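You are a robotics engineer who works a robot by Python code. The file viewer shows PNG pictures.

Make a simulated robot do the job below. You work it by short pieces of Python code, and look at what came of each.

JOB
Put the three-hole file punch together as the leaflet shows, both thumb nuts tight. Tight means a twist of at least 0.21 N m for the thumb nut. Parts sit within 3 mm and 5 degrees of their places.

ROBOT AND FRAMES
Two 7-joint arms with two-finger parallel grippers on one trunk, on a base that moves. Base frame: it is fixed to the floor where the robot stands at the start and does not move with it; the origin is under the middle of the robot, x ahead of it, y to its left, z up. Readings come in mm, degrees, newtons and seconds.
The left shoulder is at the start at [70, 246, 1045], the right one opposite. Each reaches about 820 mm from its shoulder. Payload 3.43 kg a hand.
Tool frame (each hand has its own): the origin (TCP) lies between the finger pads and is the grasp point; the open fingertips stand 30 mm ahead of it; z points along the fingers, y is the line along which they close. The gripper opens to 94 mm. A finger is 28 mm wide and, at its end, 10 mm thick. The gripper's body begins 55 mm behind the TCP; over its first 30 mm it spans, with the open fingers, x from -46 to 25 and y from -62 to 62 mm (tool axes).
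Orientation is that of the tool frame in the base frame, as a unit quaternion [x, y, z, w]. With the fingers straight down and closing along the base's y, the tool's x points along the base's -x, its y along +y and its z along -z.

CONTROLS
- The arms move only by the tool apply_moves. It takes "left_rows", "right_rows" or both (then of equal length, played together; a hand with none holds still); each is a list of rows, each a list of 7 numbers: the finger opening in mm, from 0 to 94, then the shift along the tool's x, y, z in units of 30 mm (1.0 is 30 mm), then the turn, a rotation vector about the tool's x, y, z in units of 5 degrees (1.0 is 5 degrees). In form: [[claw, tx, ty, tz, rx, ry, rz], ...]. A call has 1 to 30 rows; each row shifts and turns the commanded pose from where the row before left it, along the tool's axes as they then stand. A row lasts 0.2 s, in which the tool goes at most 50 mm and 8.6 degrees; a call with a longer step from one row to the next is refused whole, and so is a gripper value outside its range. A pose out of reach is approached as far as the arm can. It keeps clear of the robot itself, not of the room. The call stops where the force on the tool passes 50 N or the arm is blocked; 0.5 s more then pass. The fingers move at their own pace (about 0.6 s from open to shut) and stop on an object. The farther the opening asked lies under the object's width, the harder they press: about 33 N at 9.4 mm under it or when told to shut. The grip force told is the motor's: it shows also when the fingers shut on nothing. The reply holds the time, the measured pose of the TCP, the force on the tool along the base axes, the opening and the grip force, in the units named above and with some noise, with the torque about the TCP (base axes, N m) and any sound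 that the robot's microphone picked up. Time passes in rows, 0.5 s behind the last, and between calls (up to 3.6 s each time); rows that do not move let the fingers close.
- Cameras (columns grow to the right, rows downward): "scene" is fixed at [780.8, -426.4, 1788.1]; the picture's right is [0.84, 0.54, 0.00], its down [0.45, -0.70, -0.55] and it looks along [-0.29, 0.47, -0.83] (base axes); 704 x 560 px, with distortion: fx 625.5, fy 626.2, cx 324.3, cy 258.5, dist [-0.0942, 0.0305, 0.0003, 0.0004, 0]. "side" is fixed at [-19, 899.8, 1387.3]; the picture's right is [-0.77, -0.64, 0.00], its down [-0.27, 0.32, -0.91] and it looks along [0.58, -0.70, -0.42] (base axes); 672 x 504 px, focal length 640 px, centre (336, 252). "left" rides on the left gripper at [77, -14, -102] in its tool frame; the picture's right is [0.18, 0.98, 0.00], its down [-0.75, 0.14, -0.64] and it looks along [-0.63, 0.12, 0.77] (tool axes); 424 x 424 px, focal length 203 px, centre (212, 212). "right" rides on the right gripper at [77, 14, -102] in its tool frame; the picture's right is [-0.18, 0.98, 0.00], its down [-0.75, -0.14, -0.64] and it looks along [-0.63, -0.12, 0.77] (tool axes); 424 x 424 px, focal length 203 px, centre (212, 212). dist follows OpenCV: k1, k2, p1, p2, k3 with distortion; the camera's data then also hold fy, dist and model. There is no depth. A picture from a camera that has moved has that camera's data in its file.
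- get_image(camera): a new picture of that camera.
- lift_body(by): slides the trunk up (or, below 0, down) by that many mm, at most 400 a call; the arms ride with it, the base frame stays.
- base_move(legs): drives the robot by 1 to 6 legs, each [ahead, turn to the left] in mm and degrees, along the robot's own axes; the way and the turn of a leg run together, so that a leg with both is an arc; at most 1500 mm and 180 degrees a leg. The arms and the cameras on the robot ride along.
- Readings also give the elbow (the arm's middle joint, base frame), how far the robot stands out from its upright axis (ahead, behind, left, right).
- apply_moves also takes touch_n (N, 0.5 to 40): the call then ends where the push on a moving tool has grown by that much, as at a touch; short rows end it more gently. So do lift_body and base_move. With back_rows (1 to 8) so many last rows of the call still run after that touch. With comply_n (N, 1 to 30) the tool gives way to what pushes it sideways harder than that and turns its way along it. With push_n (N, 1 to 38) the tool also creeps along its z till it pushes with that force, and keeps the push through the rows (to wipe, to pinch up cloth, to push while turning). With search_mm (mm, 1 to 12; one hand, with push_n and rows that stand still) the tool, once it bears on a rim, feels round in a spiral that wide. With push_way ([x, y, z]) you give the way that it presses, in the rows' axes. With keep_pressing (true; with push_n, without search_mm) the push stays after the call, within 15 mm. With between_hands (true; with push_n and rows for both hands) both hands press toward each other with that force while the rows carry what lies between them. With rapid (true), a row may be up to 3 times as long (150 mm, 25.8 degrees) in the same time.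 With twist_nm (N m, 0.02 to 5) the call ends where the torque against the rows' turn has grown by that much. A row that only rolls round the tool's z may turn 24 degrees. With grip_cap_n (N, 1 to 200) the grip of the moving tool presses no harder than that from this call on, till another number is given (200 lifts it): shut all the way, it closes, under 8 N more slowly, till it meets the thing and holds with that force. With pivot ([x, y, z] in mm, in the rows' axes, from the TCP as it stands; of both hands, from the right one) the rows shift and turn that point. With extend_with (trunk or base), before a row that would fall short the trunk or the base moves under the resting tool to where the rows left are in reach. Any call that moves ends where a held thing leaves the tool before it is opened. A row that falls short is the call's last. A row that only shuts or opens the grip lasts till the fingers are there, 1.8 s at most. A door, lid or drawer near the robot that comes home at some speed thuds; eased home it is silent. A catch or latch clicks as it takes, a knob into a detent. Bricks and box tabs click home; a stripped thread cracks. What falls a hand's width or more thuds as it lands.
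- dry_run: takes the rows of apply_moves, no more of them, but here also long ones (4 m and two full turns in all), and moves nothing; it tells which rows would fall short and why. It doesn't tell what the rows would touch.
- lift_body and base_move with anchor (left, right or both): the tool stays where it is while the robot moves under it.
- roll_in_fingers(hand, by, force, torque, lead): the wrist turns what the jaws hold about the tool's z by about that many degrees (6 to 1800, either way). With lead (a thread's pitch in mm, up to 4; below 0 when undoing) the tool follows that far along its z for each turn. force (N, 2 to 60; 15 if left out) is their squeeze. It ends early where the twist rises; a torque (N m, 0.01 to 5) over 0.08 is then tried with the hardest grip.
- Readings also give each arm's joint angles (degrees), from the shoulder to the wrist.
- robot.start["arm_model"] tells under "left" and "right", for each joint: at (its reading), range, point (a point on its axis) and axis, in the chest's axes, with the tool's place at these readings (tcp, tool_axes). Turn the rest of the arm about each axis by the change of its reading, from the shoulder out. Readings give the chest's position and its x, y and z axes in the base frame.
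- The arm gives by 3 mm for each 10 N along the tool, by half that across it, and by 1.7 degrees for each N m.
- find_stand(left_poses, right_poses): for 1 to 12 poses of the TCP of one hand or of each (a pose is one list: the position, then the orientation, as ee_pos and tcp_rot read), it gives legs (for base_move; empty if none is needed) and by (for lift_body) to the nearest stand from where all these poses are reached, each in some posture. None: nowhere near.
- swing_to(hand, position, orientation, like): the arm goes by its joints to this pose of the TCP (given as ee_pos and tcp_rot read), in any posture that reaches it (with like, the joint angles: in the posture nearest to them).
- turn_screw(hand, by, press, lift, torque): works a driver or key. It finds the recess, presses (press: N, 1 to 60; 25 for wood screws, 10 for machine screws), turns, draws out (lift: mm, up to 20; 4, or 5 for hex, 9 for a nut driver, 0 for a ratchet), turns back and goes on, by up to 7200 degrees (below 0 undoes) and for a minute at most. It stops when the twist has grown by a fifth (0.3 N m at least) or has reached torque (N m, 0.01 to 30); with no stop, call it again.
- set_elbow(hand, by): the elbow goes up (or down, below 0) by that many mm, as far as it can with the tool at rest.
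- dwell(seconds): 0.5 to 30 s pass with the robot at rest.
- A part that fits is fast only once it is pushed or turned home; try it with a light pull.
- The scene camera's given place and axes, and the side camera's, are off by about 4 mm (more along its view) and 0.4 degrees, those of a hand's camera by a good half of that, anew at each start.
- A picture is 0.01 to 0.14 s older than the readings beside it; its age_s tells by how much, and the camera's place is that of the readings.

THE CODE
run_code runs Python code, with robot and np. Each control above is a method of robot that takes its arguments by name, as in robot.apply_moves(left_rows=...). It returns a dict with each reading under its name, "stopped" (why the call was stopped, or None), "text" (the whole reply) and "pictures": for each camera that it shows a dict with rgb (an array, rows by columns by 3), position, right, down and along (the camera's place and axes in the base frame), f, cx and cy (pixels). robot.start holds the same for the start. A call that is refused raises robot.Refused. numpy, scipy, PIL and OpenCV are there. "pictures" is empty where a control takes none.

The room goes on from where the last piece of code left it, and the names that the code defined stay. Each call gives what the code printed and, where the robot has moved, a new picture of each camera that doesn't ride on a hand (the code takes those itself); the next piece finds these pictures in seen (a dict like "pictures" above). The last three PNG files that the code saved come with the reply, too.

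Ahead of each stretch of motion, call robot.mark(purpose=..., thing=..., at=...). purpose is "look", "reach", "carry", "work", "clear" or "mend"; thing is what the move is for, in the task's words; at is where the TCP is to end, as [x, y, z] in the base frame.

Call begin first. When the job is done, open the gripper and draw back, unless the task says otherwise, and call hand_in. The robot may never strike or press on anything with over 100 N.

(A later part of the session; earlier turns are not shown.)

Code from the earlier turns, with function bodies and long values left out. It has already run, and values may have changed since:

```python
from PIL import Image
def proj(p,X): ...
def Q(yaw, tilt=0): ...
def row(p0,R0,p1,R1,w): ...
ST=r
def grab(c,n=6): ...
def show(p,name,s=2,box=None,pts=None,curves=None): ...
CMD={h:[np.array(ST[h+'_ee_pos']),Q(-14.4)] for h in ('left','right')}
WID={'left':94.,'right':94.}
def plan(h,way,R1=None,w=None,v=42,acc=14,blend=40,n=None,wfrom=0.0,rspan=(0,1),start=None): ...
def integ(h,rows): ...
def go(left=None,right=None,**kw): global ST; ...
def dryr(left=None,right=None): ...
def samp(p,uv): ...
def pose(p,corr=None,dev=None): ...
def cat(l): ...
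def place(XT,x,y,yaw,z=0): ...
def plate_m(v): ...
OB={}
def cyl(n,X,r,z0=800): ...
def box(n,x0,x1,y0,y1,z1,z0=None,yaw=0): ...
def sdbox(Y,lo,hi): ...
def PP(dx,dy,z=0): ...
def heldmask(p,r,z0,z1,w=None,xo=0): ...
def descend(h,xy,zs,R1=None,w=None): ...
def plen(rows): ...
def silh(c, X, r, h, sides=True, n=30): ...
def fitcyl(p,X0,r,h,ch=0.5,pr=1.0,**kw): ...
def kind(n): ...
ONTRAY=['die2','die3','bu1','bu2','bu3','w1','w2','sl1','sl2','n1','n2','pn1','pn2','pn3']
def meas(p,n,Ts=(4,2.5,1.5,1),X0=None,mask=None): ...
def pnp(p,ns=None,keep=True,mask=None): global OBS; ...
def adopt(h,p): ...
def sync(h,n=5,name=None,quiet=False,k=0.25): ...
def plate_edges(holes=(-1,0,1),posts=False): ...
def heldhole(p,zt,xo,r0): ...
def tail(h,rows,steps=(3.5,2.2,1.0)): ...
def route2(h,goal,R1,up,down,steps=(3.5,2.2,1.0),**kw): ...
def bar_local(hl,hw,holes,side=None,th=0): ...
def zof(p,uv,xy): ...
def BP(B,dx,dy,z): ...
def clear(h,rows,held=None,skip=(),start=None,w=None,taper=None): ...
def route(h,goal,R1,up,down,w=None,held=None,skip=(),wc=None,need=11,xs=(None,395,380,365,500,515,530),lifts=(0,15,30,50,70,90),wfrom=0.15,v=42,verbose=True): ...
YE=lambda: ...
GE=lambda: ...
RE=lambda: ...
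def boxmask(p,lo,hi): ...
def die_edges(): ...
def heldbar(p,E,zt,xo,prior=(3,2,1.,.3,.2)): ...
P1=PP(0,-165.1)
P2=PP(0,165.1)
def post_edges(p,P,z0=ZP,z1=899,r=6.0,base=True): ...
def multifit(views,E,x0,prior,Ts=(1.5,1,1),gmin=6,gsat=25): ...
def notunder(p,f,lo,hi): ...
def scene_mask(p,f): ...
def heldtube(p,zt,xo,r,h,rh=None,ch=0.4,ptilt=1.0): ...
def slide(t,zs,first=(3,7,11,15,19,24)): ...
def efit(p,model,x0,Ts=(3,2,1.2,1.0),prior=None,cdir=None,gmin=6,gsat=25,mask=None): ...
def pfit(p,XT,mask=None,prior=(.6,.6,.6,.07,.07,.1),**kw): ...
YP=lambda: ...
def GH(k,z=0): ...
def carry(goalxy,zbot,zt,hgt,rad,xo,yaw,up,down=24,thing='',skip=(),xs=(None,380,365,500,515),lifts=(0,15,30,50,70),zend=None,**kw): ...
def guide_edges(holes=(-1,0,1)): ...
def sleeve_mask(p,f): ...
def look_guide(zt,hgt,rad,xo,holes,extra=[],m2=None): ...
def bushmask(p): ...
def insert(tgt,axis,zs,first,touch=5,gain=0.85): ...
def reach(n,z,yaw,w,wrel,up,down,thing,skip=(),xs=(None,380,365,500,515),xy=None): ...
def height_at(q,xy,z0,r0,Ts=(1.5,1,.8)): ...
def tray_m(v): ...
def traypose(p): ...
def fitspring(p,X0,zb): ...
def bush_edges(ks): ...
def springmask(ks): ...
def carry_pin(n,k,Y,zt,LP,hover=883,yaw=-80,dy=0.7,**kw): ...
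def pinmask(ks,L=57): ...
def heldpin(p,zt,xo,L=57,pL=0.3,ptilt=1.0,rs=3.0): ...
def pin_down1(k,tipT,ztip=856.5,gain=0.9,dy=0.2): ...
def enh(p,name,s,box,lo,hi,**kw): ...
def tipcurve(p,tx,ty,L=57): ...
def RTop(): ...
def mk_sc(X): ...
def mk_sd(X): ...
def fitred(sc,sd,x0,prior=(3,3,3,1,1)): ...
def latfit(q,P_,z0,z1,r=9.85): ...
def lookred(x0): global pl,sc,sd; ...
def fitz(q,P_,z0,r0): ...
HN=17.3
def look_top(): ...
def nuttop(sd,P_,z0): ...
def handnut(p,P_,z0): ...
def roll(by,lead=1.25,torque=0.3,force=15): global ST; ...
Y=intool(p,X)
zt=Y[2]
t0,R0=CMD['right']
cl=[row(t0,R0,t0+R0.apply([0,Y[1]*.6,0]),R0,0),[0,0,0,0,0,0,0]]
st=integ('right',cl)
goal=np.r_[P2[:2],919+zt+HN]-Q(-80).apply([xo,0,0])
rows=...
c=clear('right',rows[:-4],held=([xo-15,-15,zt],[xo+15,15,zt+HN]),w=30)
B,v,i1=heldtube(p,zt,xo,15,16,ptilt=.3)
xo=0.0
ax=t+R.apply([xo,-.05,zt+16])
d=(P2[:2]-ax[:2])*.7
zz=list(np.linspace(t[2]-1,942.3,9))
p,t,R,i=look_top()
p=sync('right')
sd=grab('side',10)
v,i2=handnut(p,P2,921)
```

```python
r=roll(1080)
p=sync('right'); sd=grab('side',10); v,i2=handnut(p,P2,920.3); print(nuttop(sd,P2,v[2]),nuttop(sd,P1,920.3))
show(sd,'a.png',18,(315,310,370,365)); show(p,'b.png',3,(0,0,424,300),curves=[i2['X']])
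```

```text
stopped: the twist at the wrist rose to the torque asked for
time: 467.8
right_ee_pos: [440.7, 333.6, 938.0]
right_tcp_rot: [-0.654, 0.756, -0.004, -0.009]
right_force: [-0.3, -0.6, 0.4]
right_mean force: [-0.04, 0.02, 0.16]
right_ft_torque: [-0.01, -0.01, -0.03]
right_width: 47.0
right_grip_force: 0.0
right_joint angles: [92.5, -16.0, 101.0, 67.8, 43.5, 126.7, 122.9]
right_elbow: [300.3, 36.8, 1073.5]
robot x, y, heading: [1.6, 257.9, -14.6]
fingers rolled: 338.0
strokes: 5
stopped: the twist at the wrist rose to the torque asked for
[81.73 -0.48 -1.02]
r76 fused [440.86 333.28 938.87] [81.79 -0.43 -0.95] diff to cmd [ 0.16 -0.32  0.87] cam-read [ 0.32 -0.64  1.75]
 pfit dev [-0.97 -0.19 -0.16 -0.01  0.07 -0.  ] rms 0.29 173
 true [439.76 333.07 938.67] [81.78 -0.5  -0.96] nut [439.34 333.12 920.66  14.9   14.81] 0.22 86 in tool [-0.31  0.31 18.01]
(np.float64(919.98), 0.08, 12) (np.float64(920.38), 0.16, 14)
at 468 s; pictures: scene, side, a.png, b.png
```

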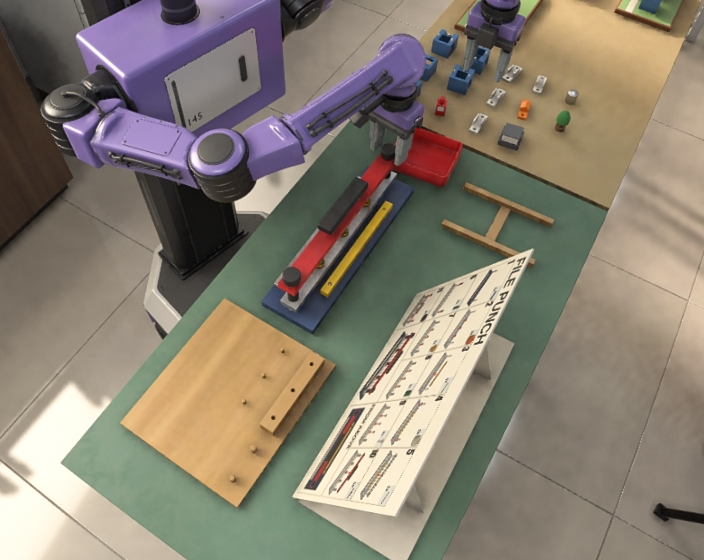

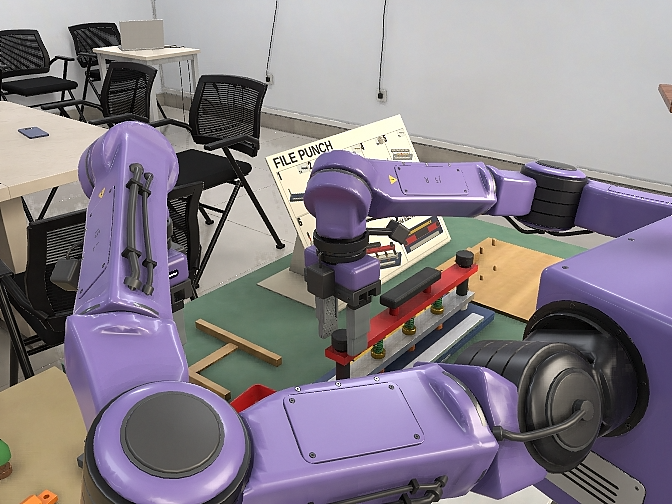

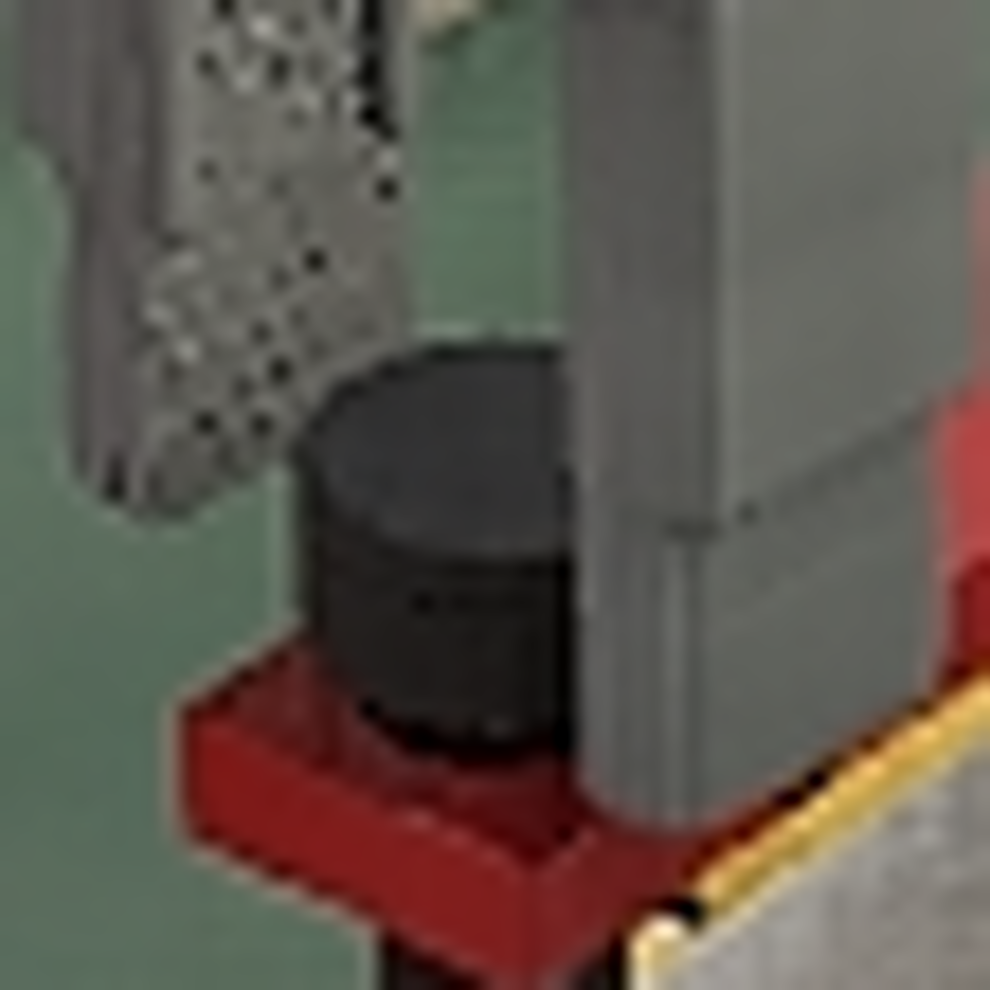

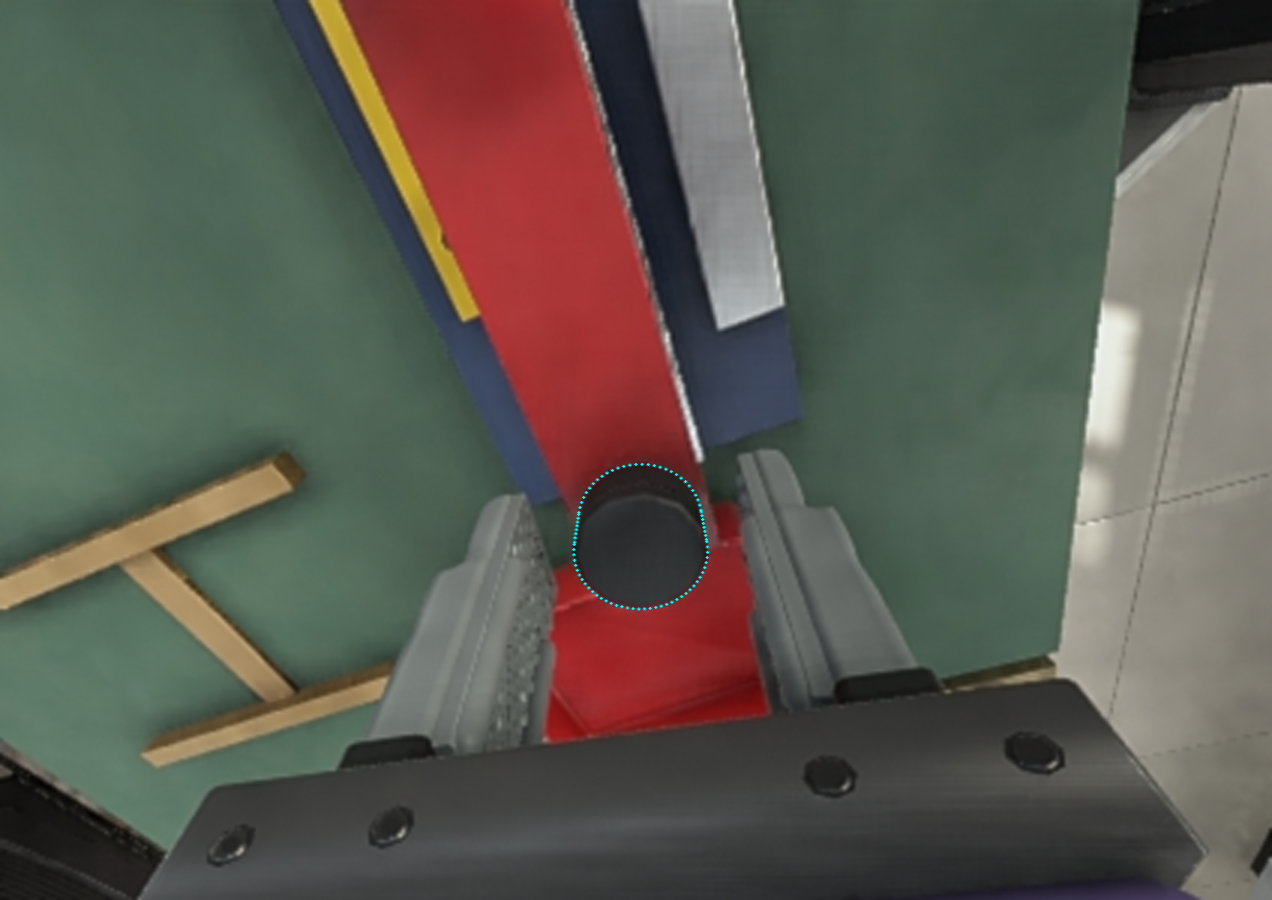

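```python
cyl('nut_2',np.r_[P2[:2],920.5],15.3,903)
t0=CMD['right'][0]; WID['right']=60
gl=np.array([390,-70,1040.])
rows=plan('right',[t0+[0,0,80],gl],Q(100),w=60,blend=[40],v=42,acc=13,rspan=(.2,1))
c=clear('right',rows); print(c); assert min(v[0] for v in c.values())>7
d=dryr(right=rows); assert 'every' in d,d
robot.mark(purpose='clear',thing='thumb nut',at=[390,-70,1040])
r=go(right=rows)
sc=grab('scene',14); sd=grab('side',14); pr=sync('right',8)
x,Rb,cv_,H1,H2=fitred(sc,sd,np.array([439,168,898.8,0,0]))
print(nuttop(sd,P1,920.3),nuttop(sd,P2,920.3))
show(pr,'a.png',3); show(sc,'b.png',5,(250,130,440,340)); show(sd,'c.png',6,(300,235,500,400))
```

```text
{'finger': (14.6, 'nut_2', 0), 'body': (74.6, 'nut_2', 0), 'cam': (91.0, 'handle2', 0)}
t 471.2 stopped: None {}
  right pos [393.1, -71.0, 1037.9] cmd [ 390.  -70. 1040.] yaw/tilt [99.66  0.21  0.42] F [-0.5, 0.5, -0.1] T [0.01, -0.02, 0.01] w 59.8 g 0.0 q [109.  54.  97. 105.  55. 138.  68.]
  text: ["right joints allow a turn about the tool's z of: [120.0, -240.0]"]
r77 fused [ 392.19  -71.25 1037.93] [99.73  0.21  0.41] diff to cmd [ 2.19 -1.25 -2.07] cam-read [-1.83 -0.5   0.07]
 red [438.78 168.1  897.47  -0.31   0.32] H1 [437.88   3.1  896.54] H2 [439.67 333.09 898.4 ]
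(np.float64(920.33), 0.15, 14) (np.float64(920.03), 0.12, 14)
at 471 s; pictures: scene, side, a.png, b.png, c.png
```

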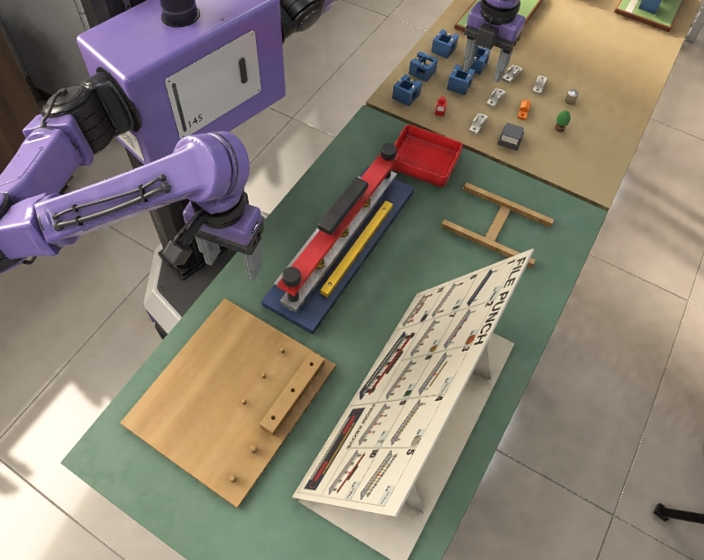

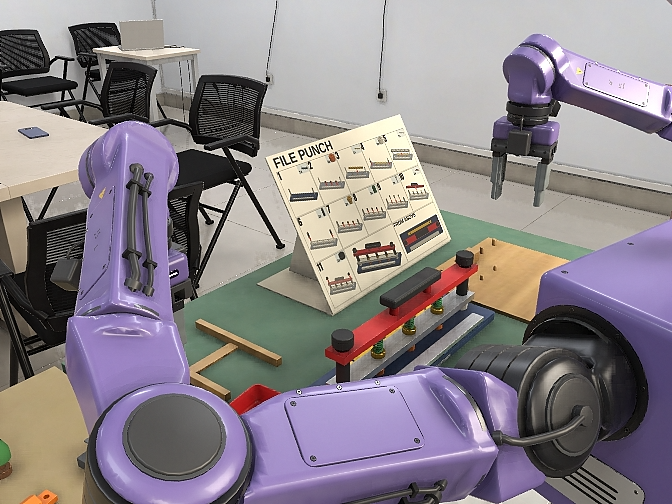

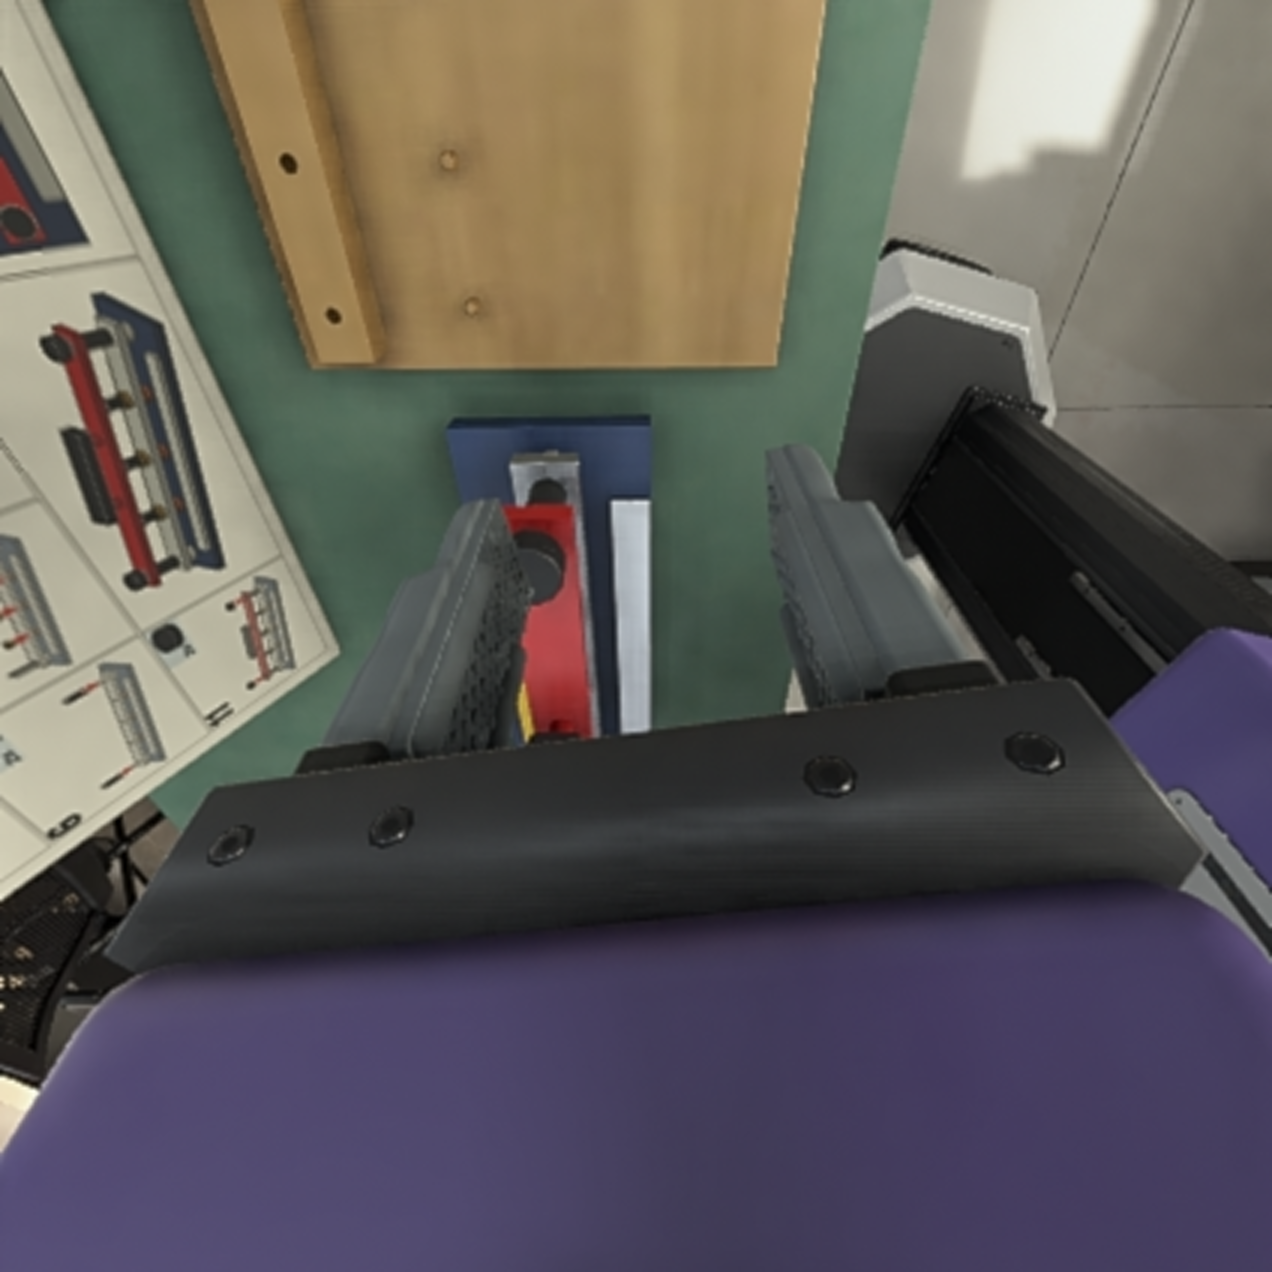

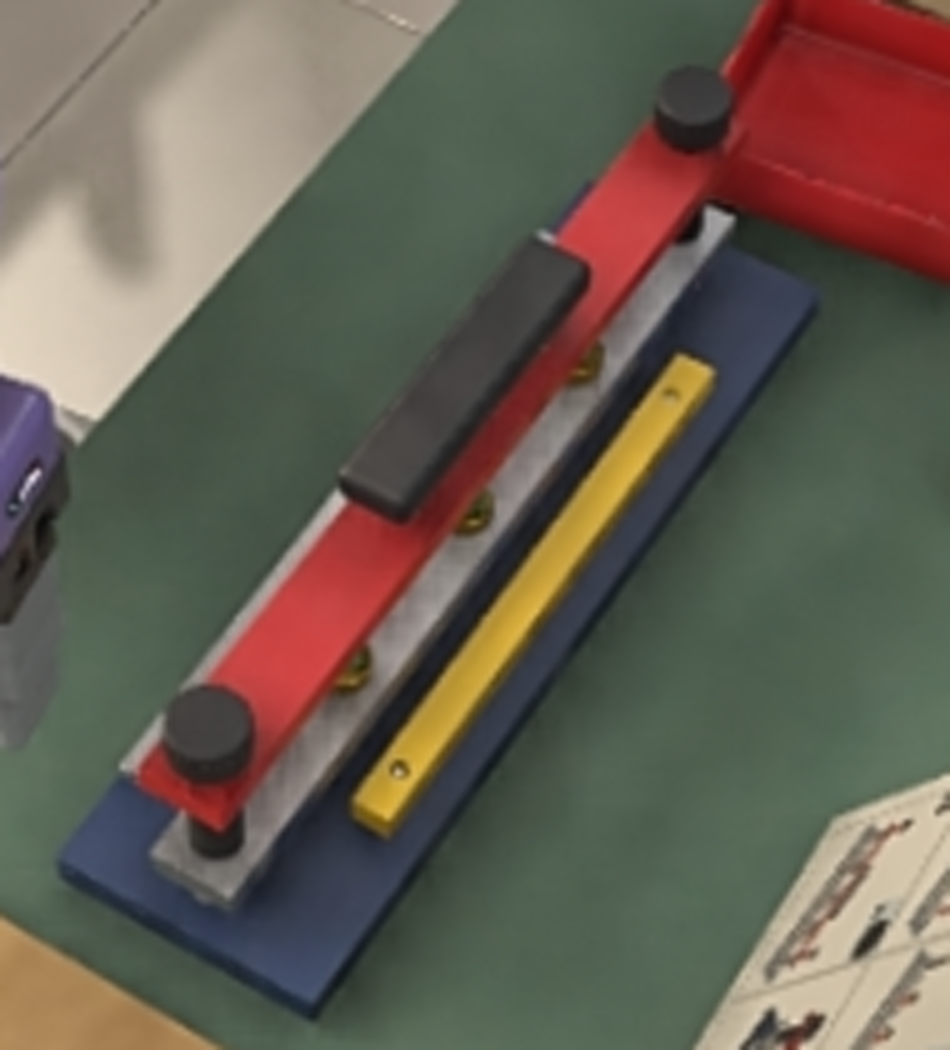

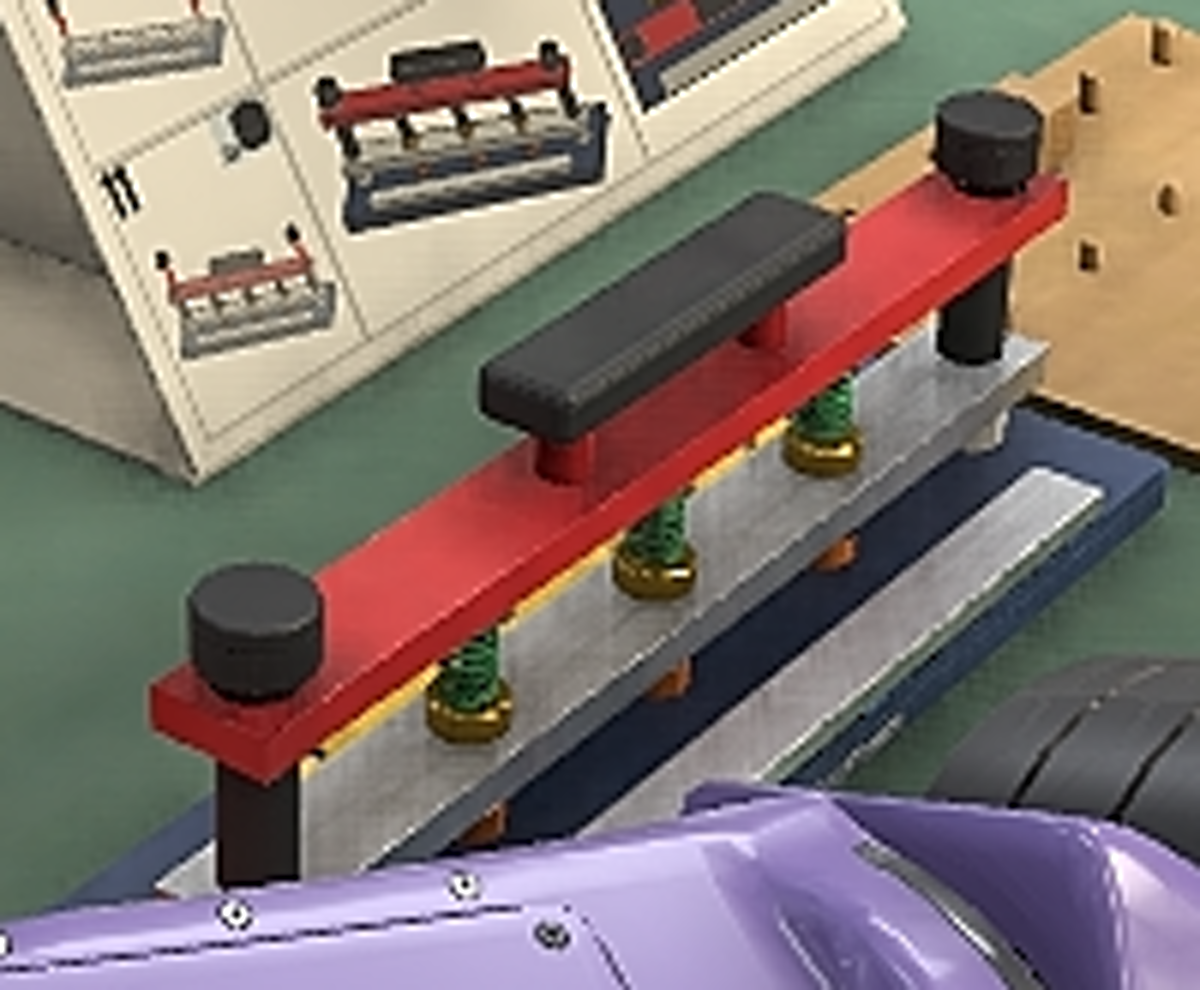

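```python
E=bar_local(182,17.1,[])
x,Rb,cv_=multifit([(sc,lambda X:((np.abs(X[:,1])>85)&(np.abs(X[:,1])<140)|(X[:,1]<-181)).astype(float)),(sd,lambda X:(((X[:,0]<0)&(np.abs(X[:,1])<140))|(X[:,1]>181)|((X[:,1]>70)&(X[:,1]<135))).astype(float))],E,np.array([439,168,898.8,0,0]),(3,3,3,1,1),Ts=(1.5,1,1)); print('red bar',x)
# springs: lateral offsets in the side picture (green pixels just above each bush)
for k in (-1,0,1):
    c=pose(sd)[1]; X=GH(k,860); d=c[:2]-X[:2]; u=np.r_[-d[1],d[0],0]/np.linalg.norm(d); s=np.linspace(-14,14,113)
    col=samp(sd,proj(sd,X+s[:,None]*u)); g=(col[:,1]>col[:,0]*1.25)&(col[:,1]>col[:,2]*1.05)
    print('spring',k,'green from',s[g].min(),'to',s[g].max())
a=robot.start['pictures']['scene']['rgb']
Image.fromarray(np.hstack([a,sc['rgb']])).save('a.png')
print(ST['left_width'],ST['right_width'])
```

```text
red bar [438.96 169.22 898.39  -0.18   0.11]
spring -1 green from -3.0 to 7.5
spring 0 green from -2.0 to 6.75
spring 1 green from -1.75 to 7.25
54.3 59.8
at 471 s; pictures: a.png
```

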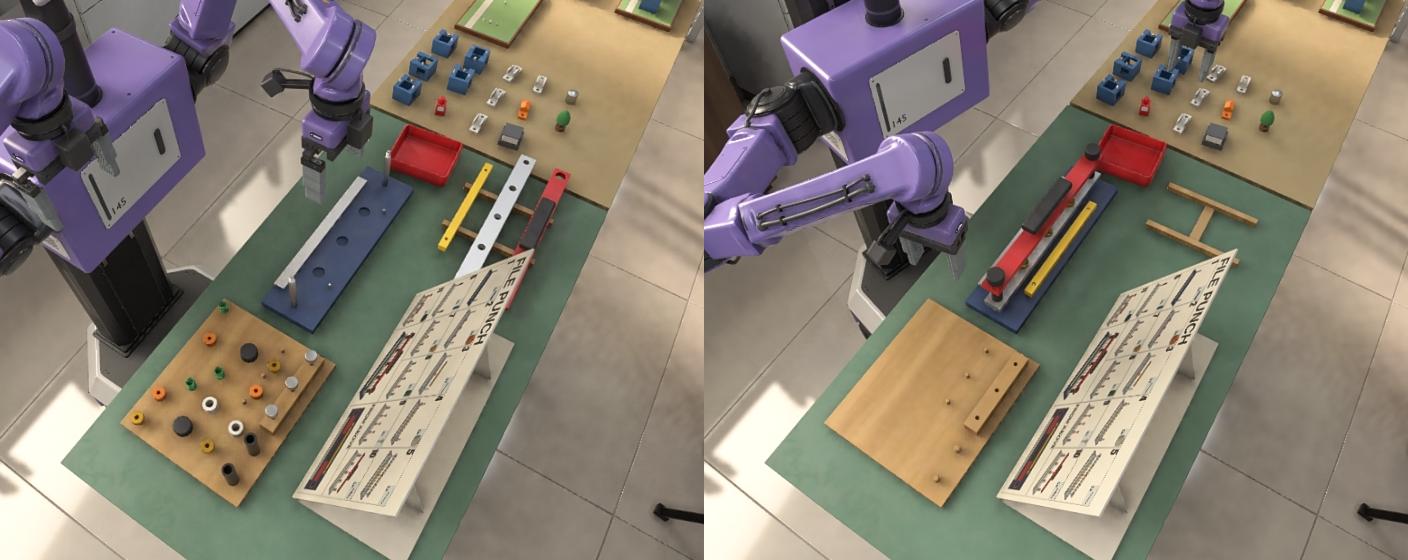

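Request:
hand_in()

```text
Handed in.
```

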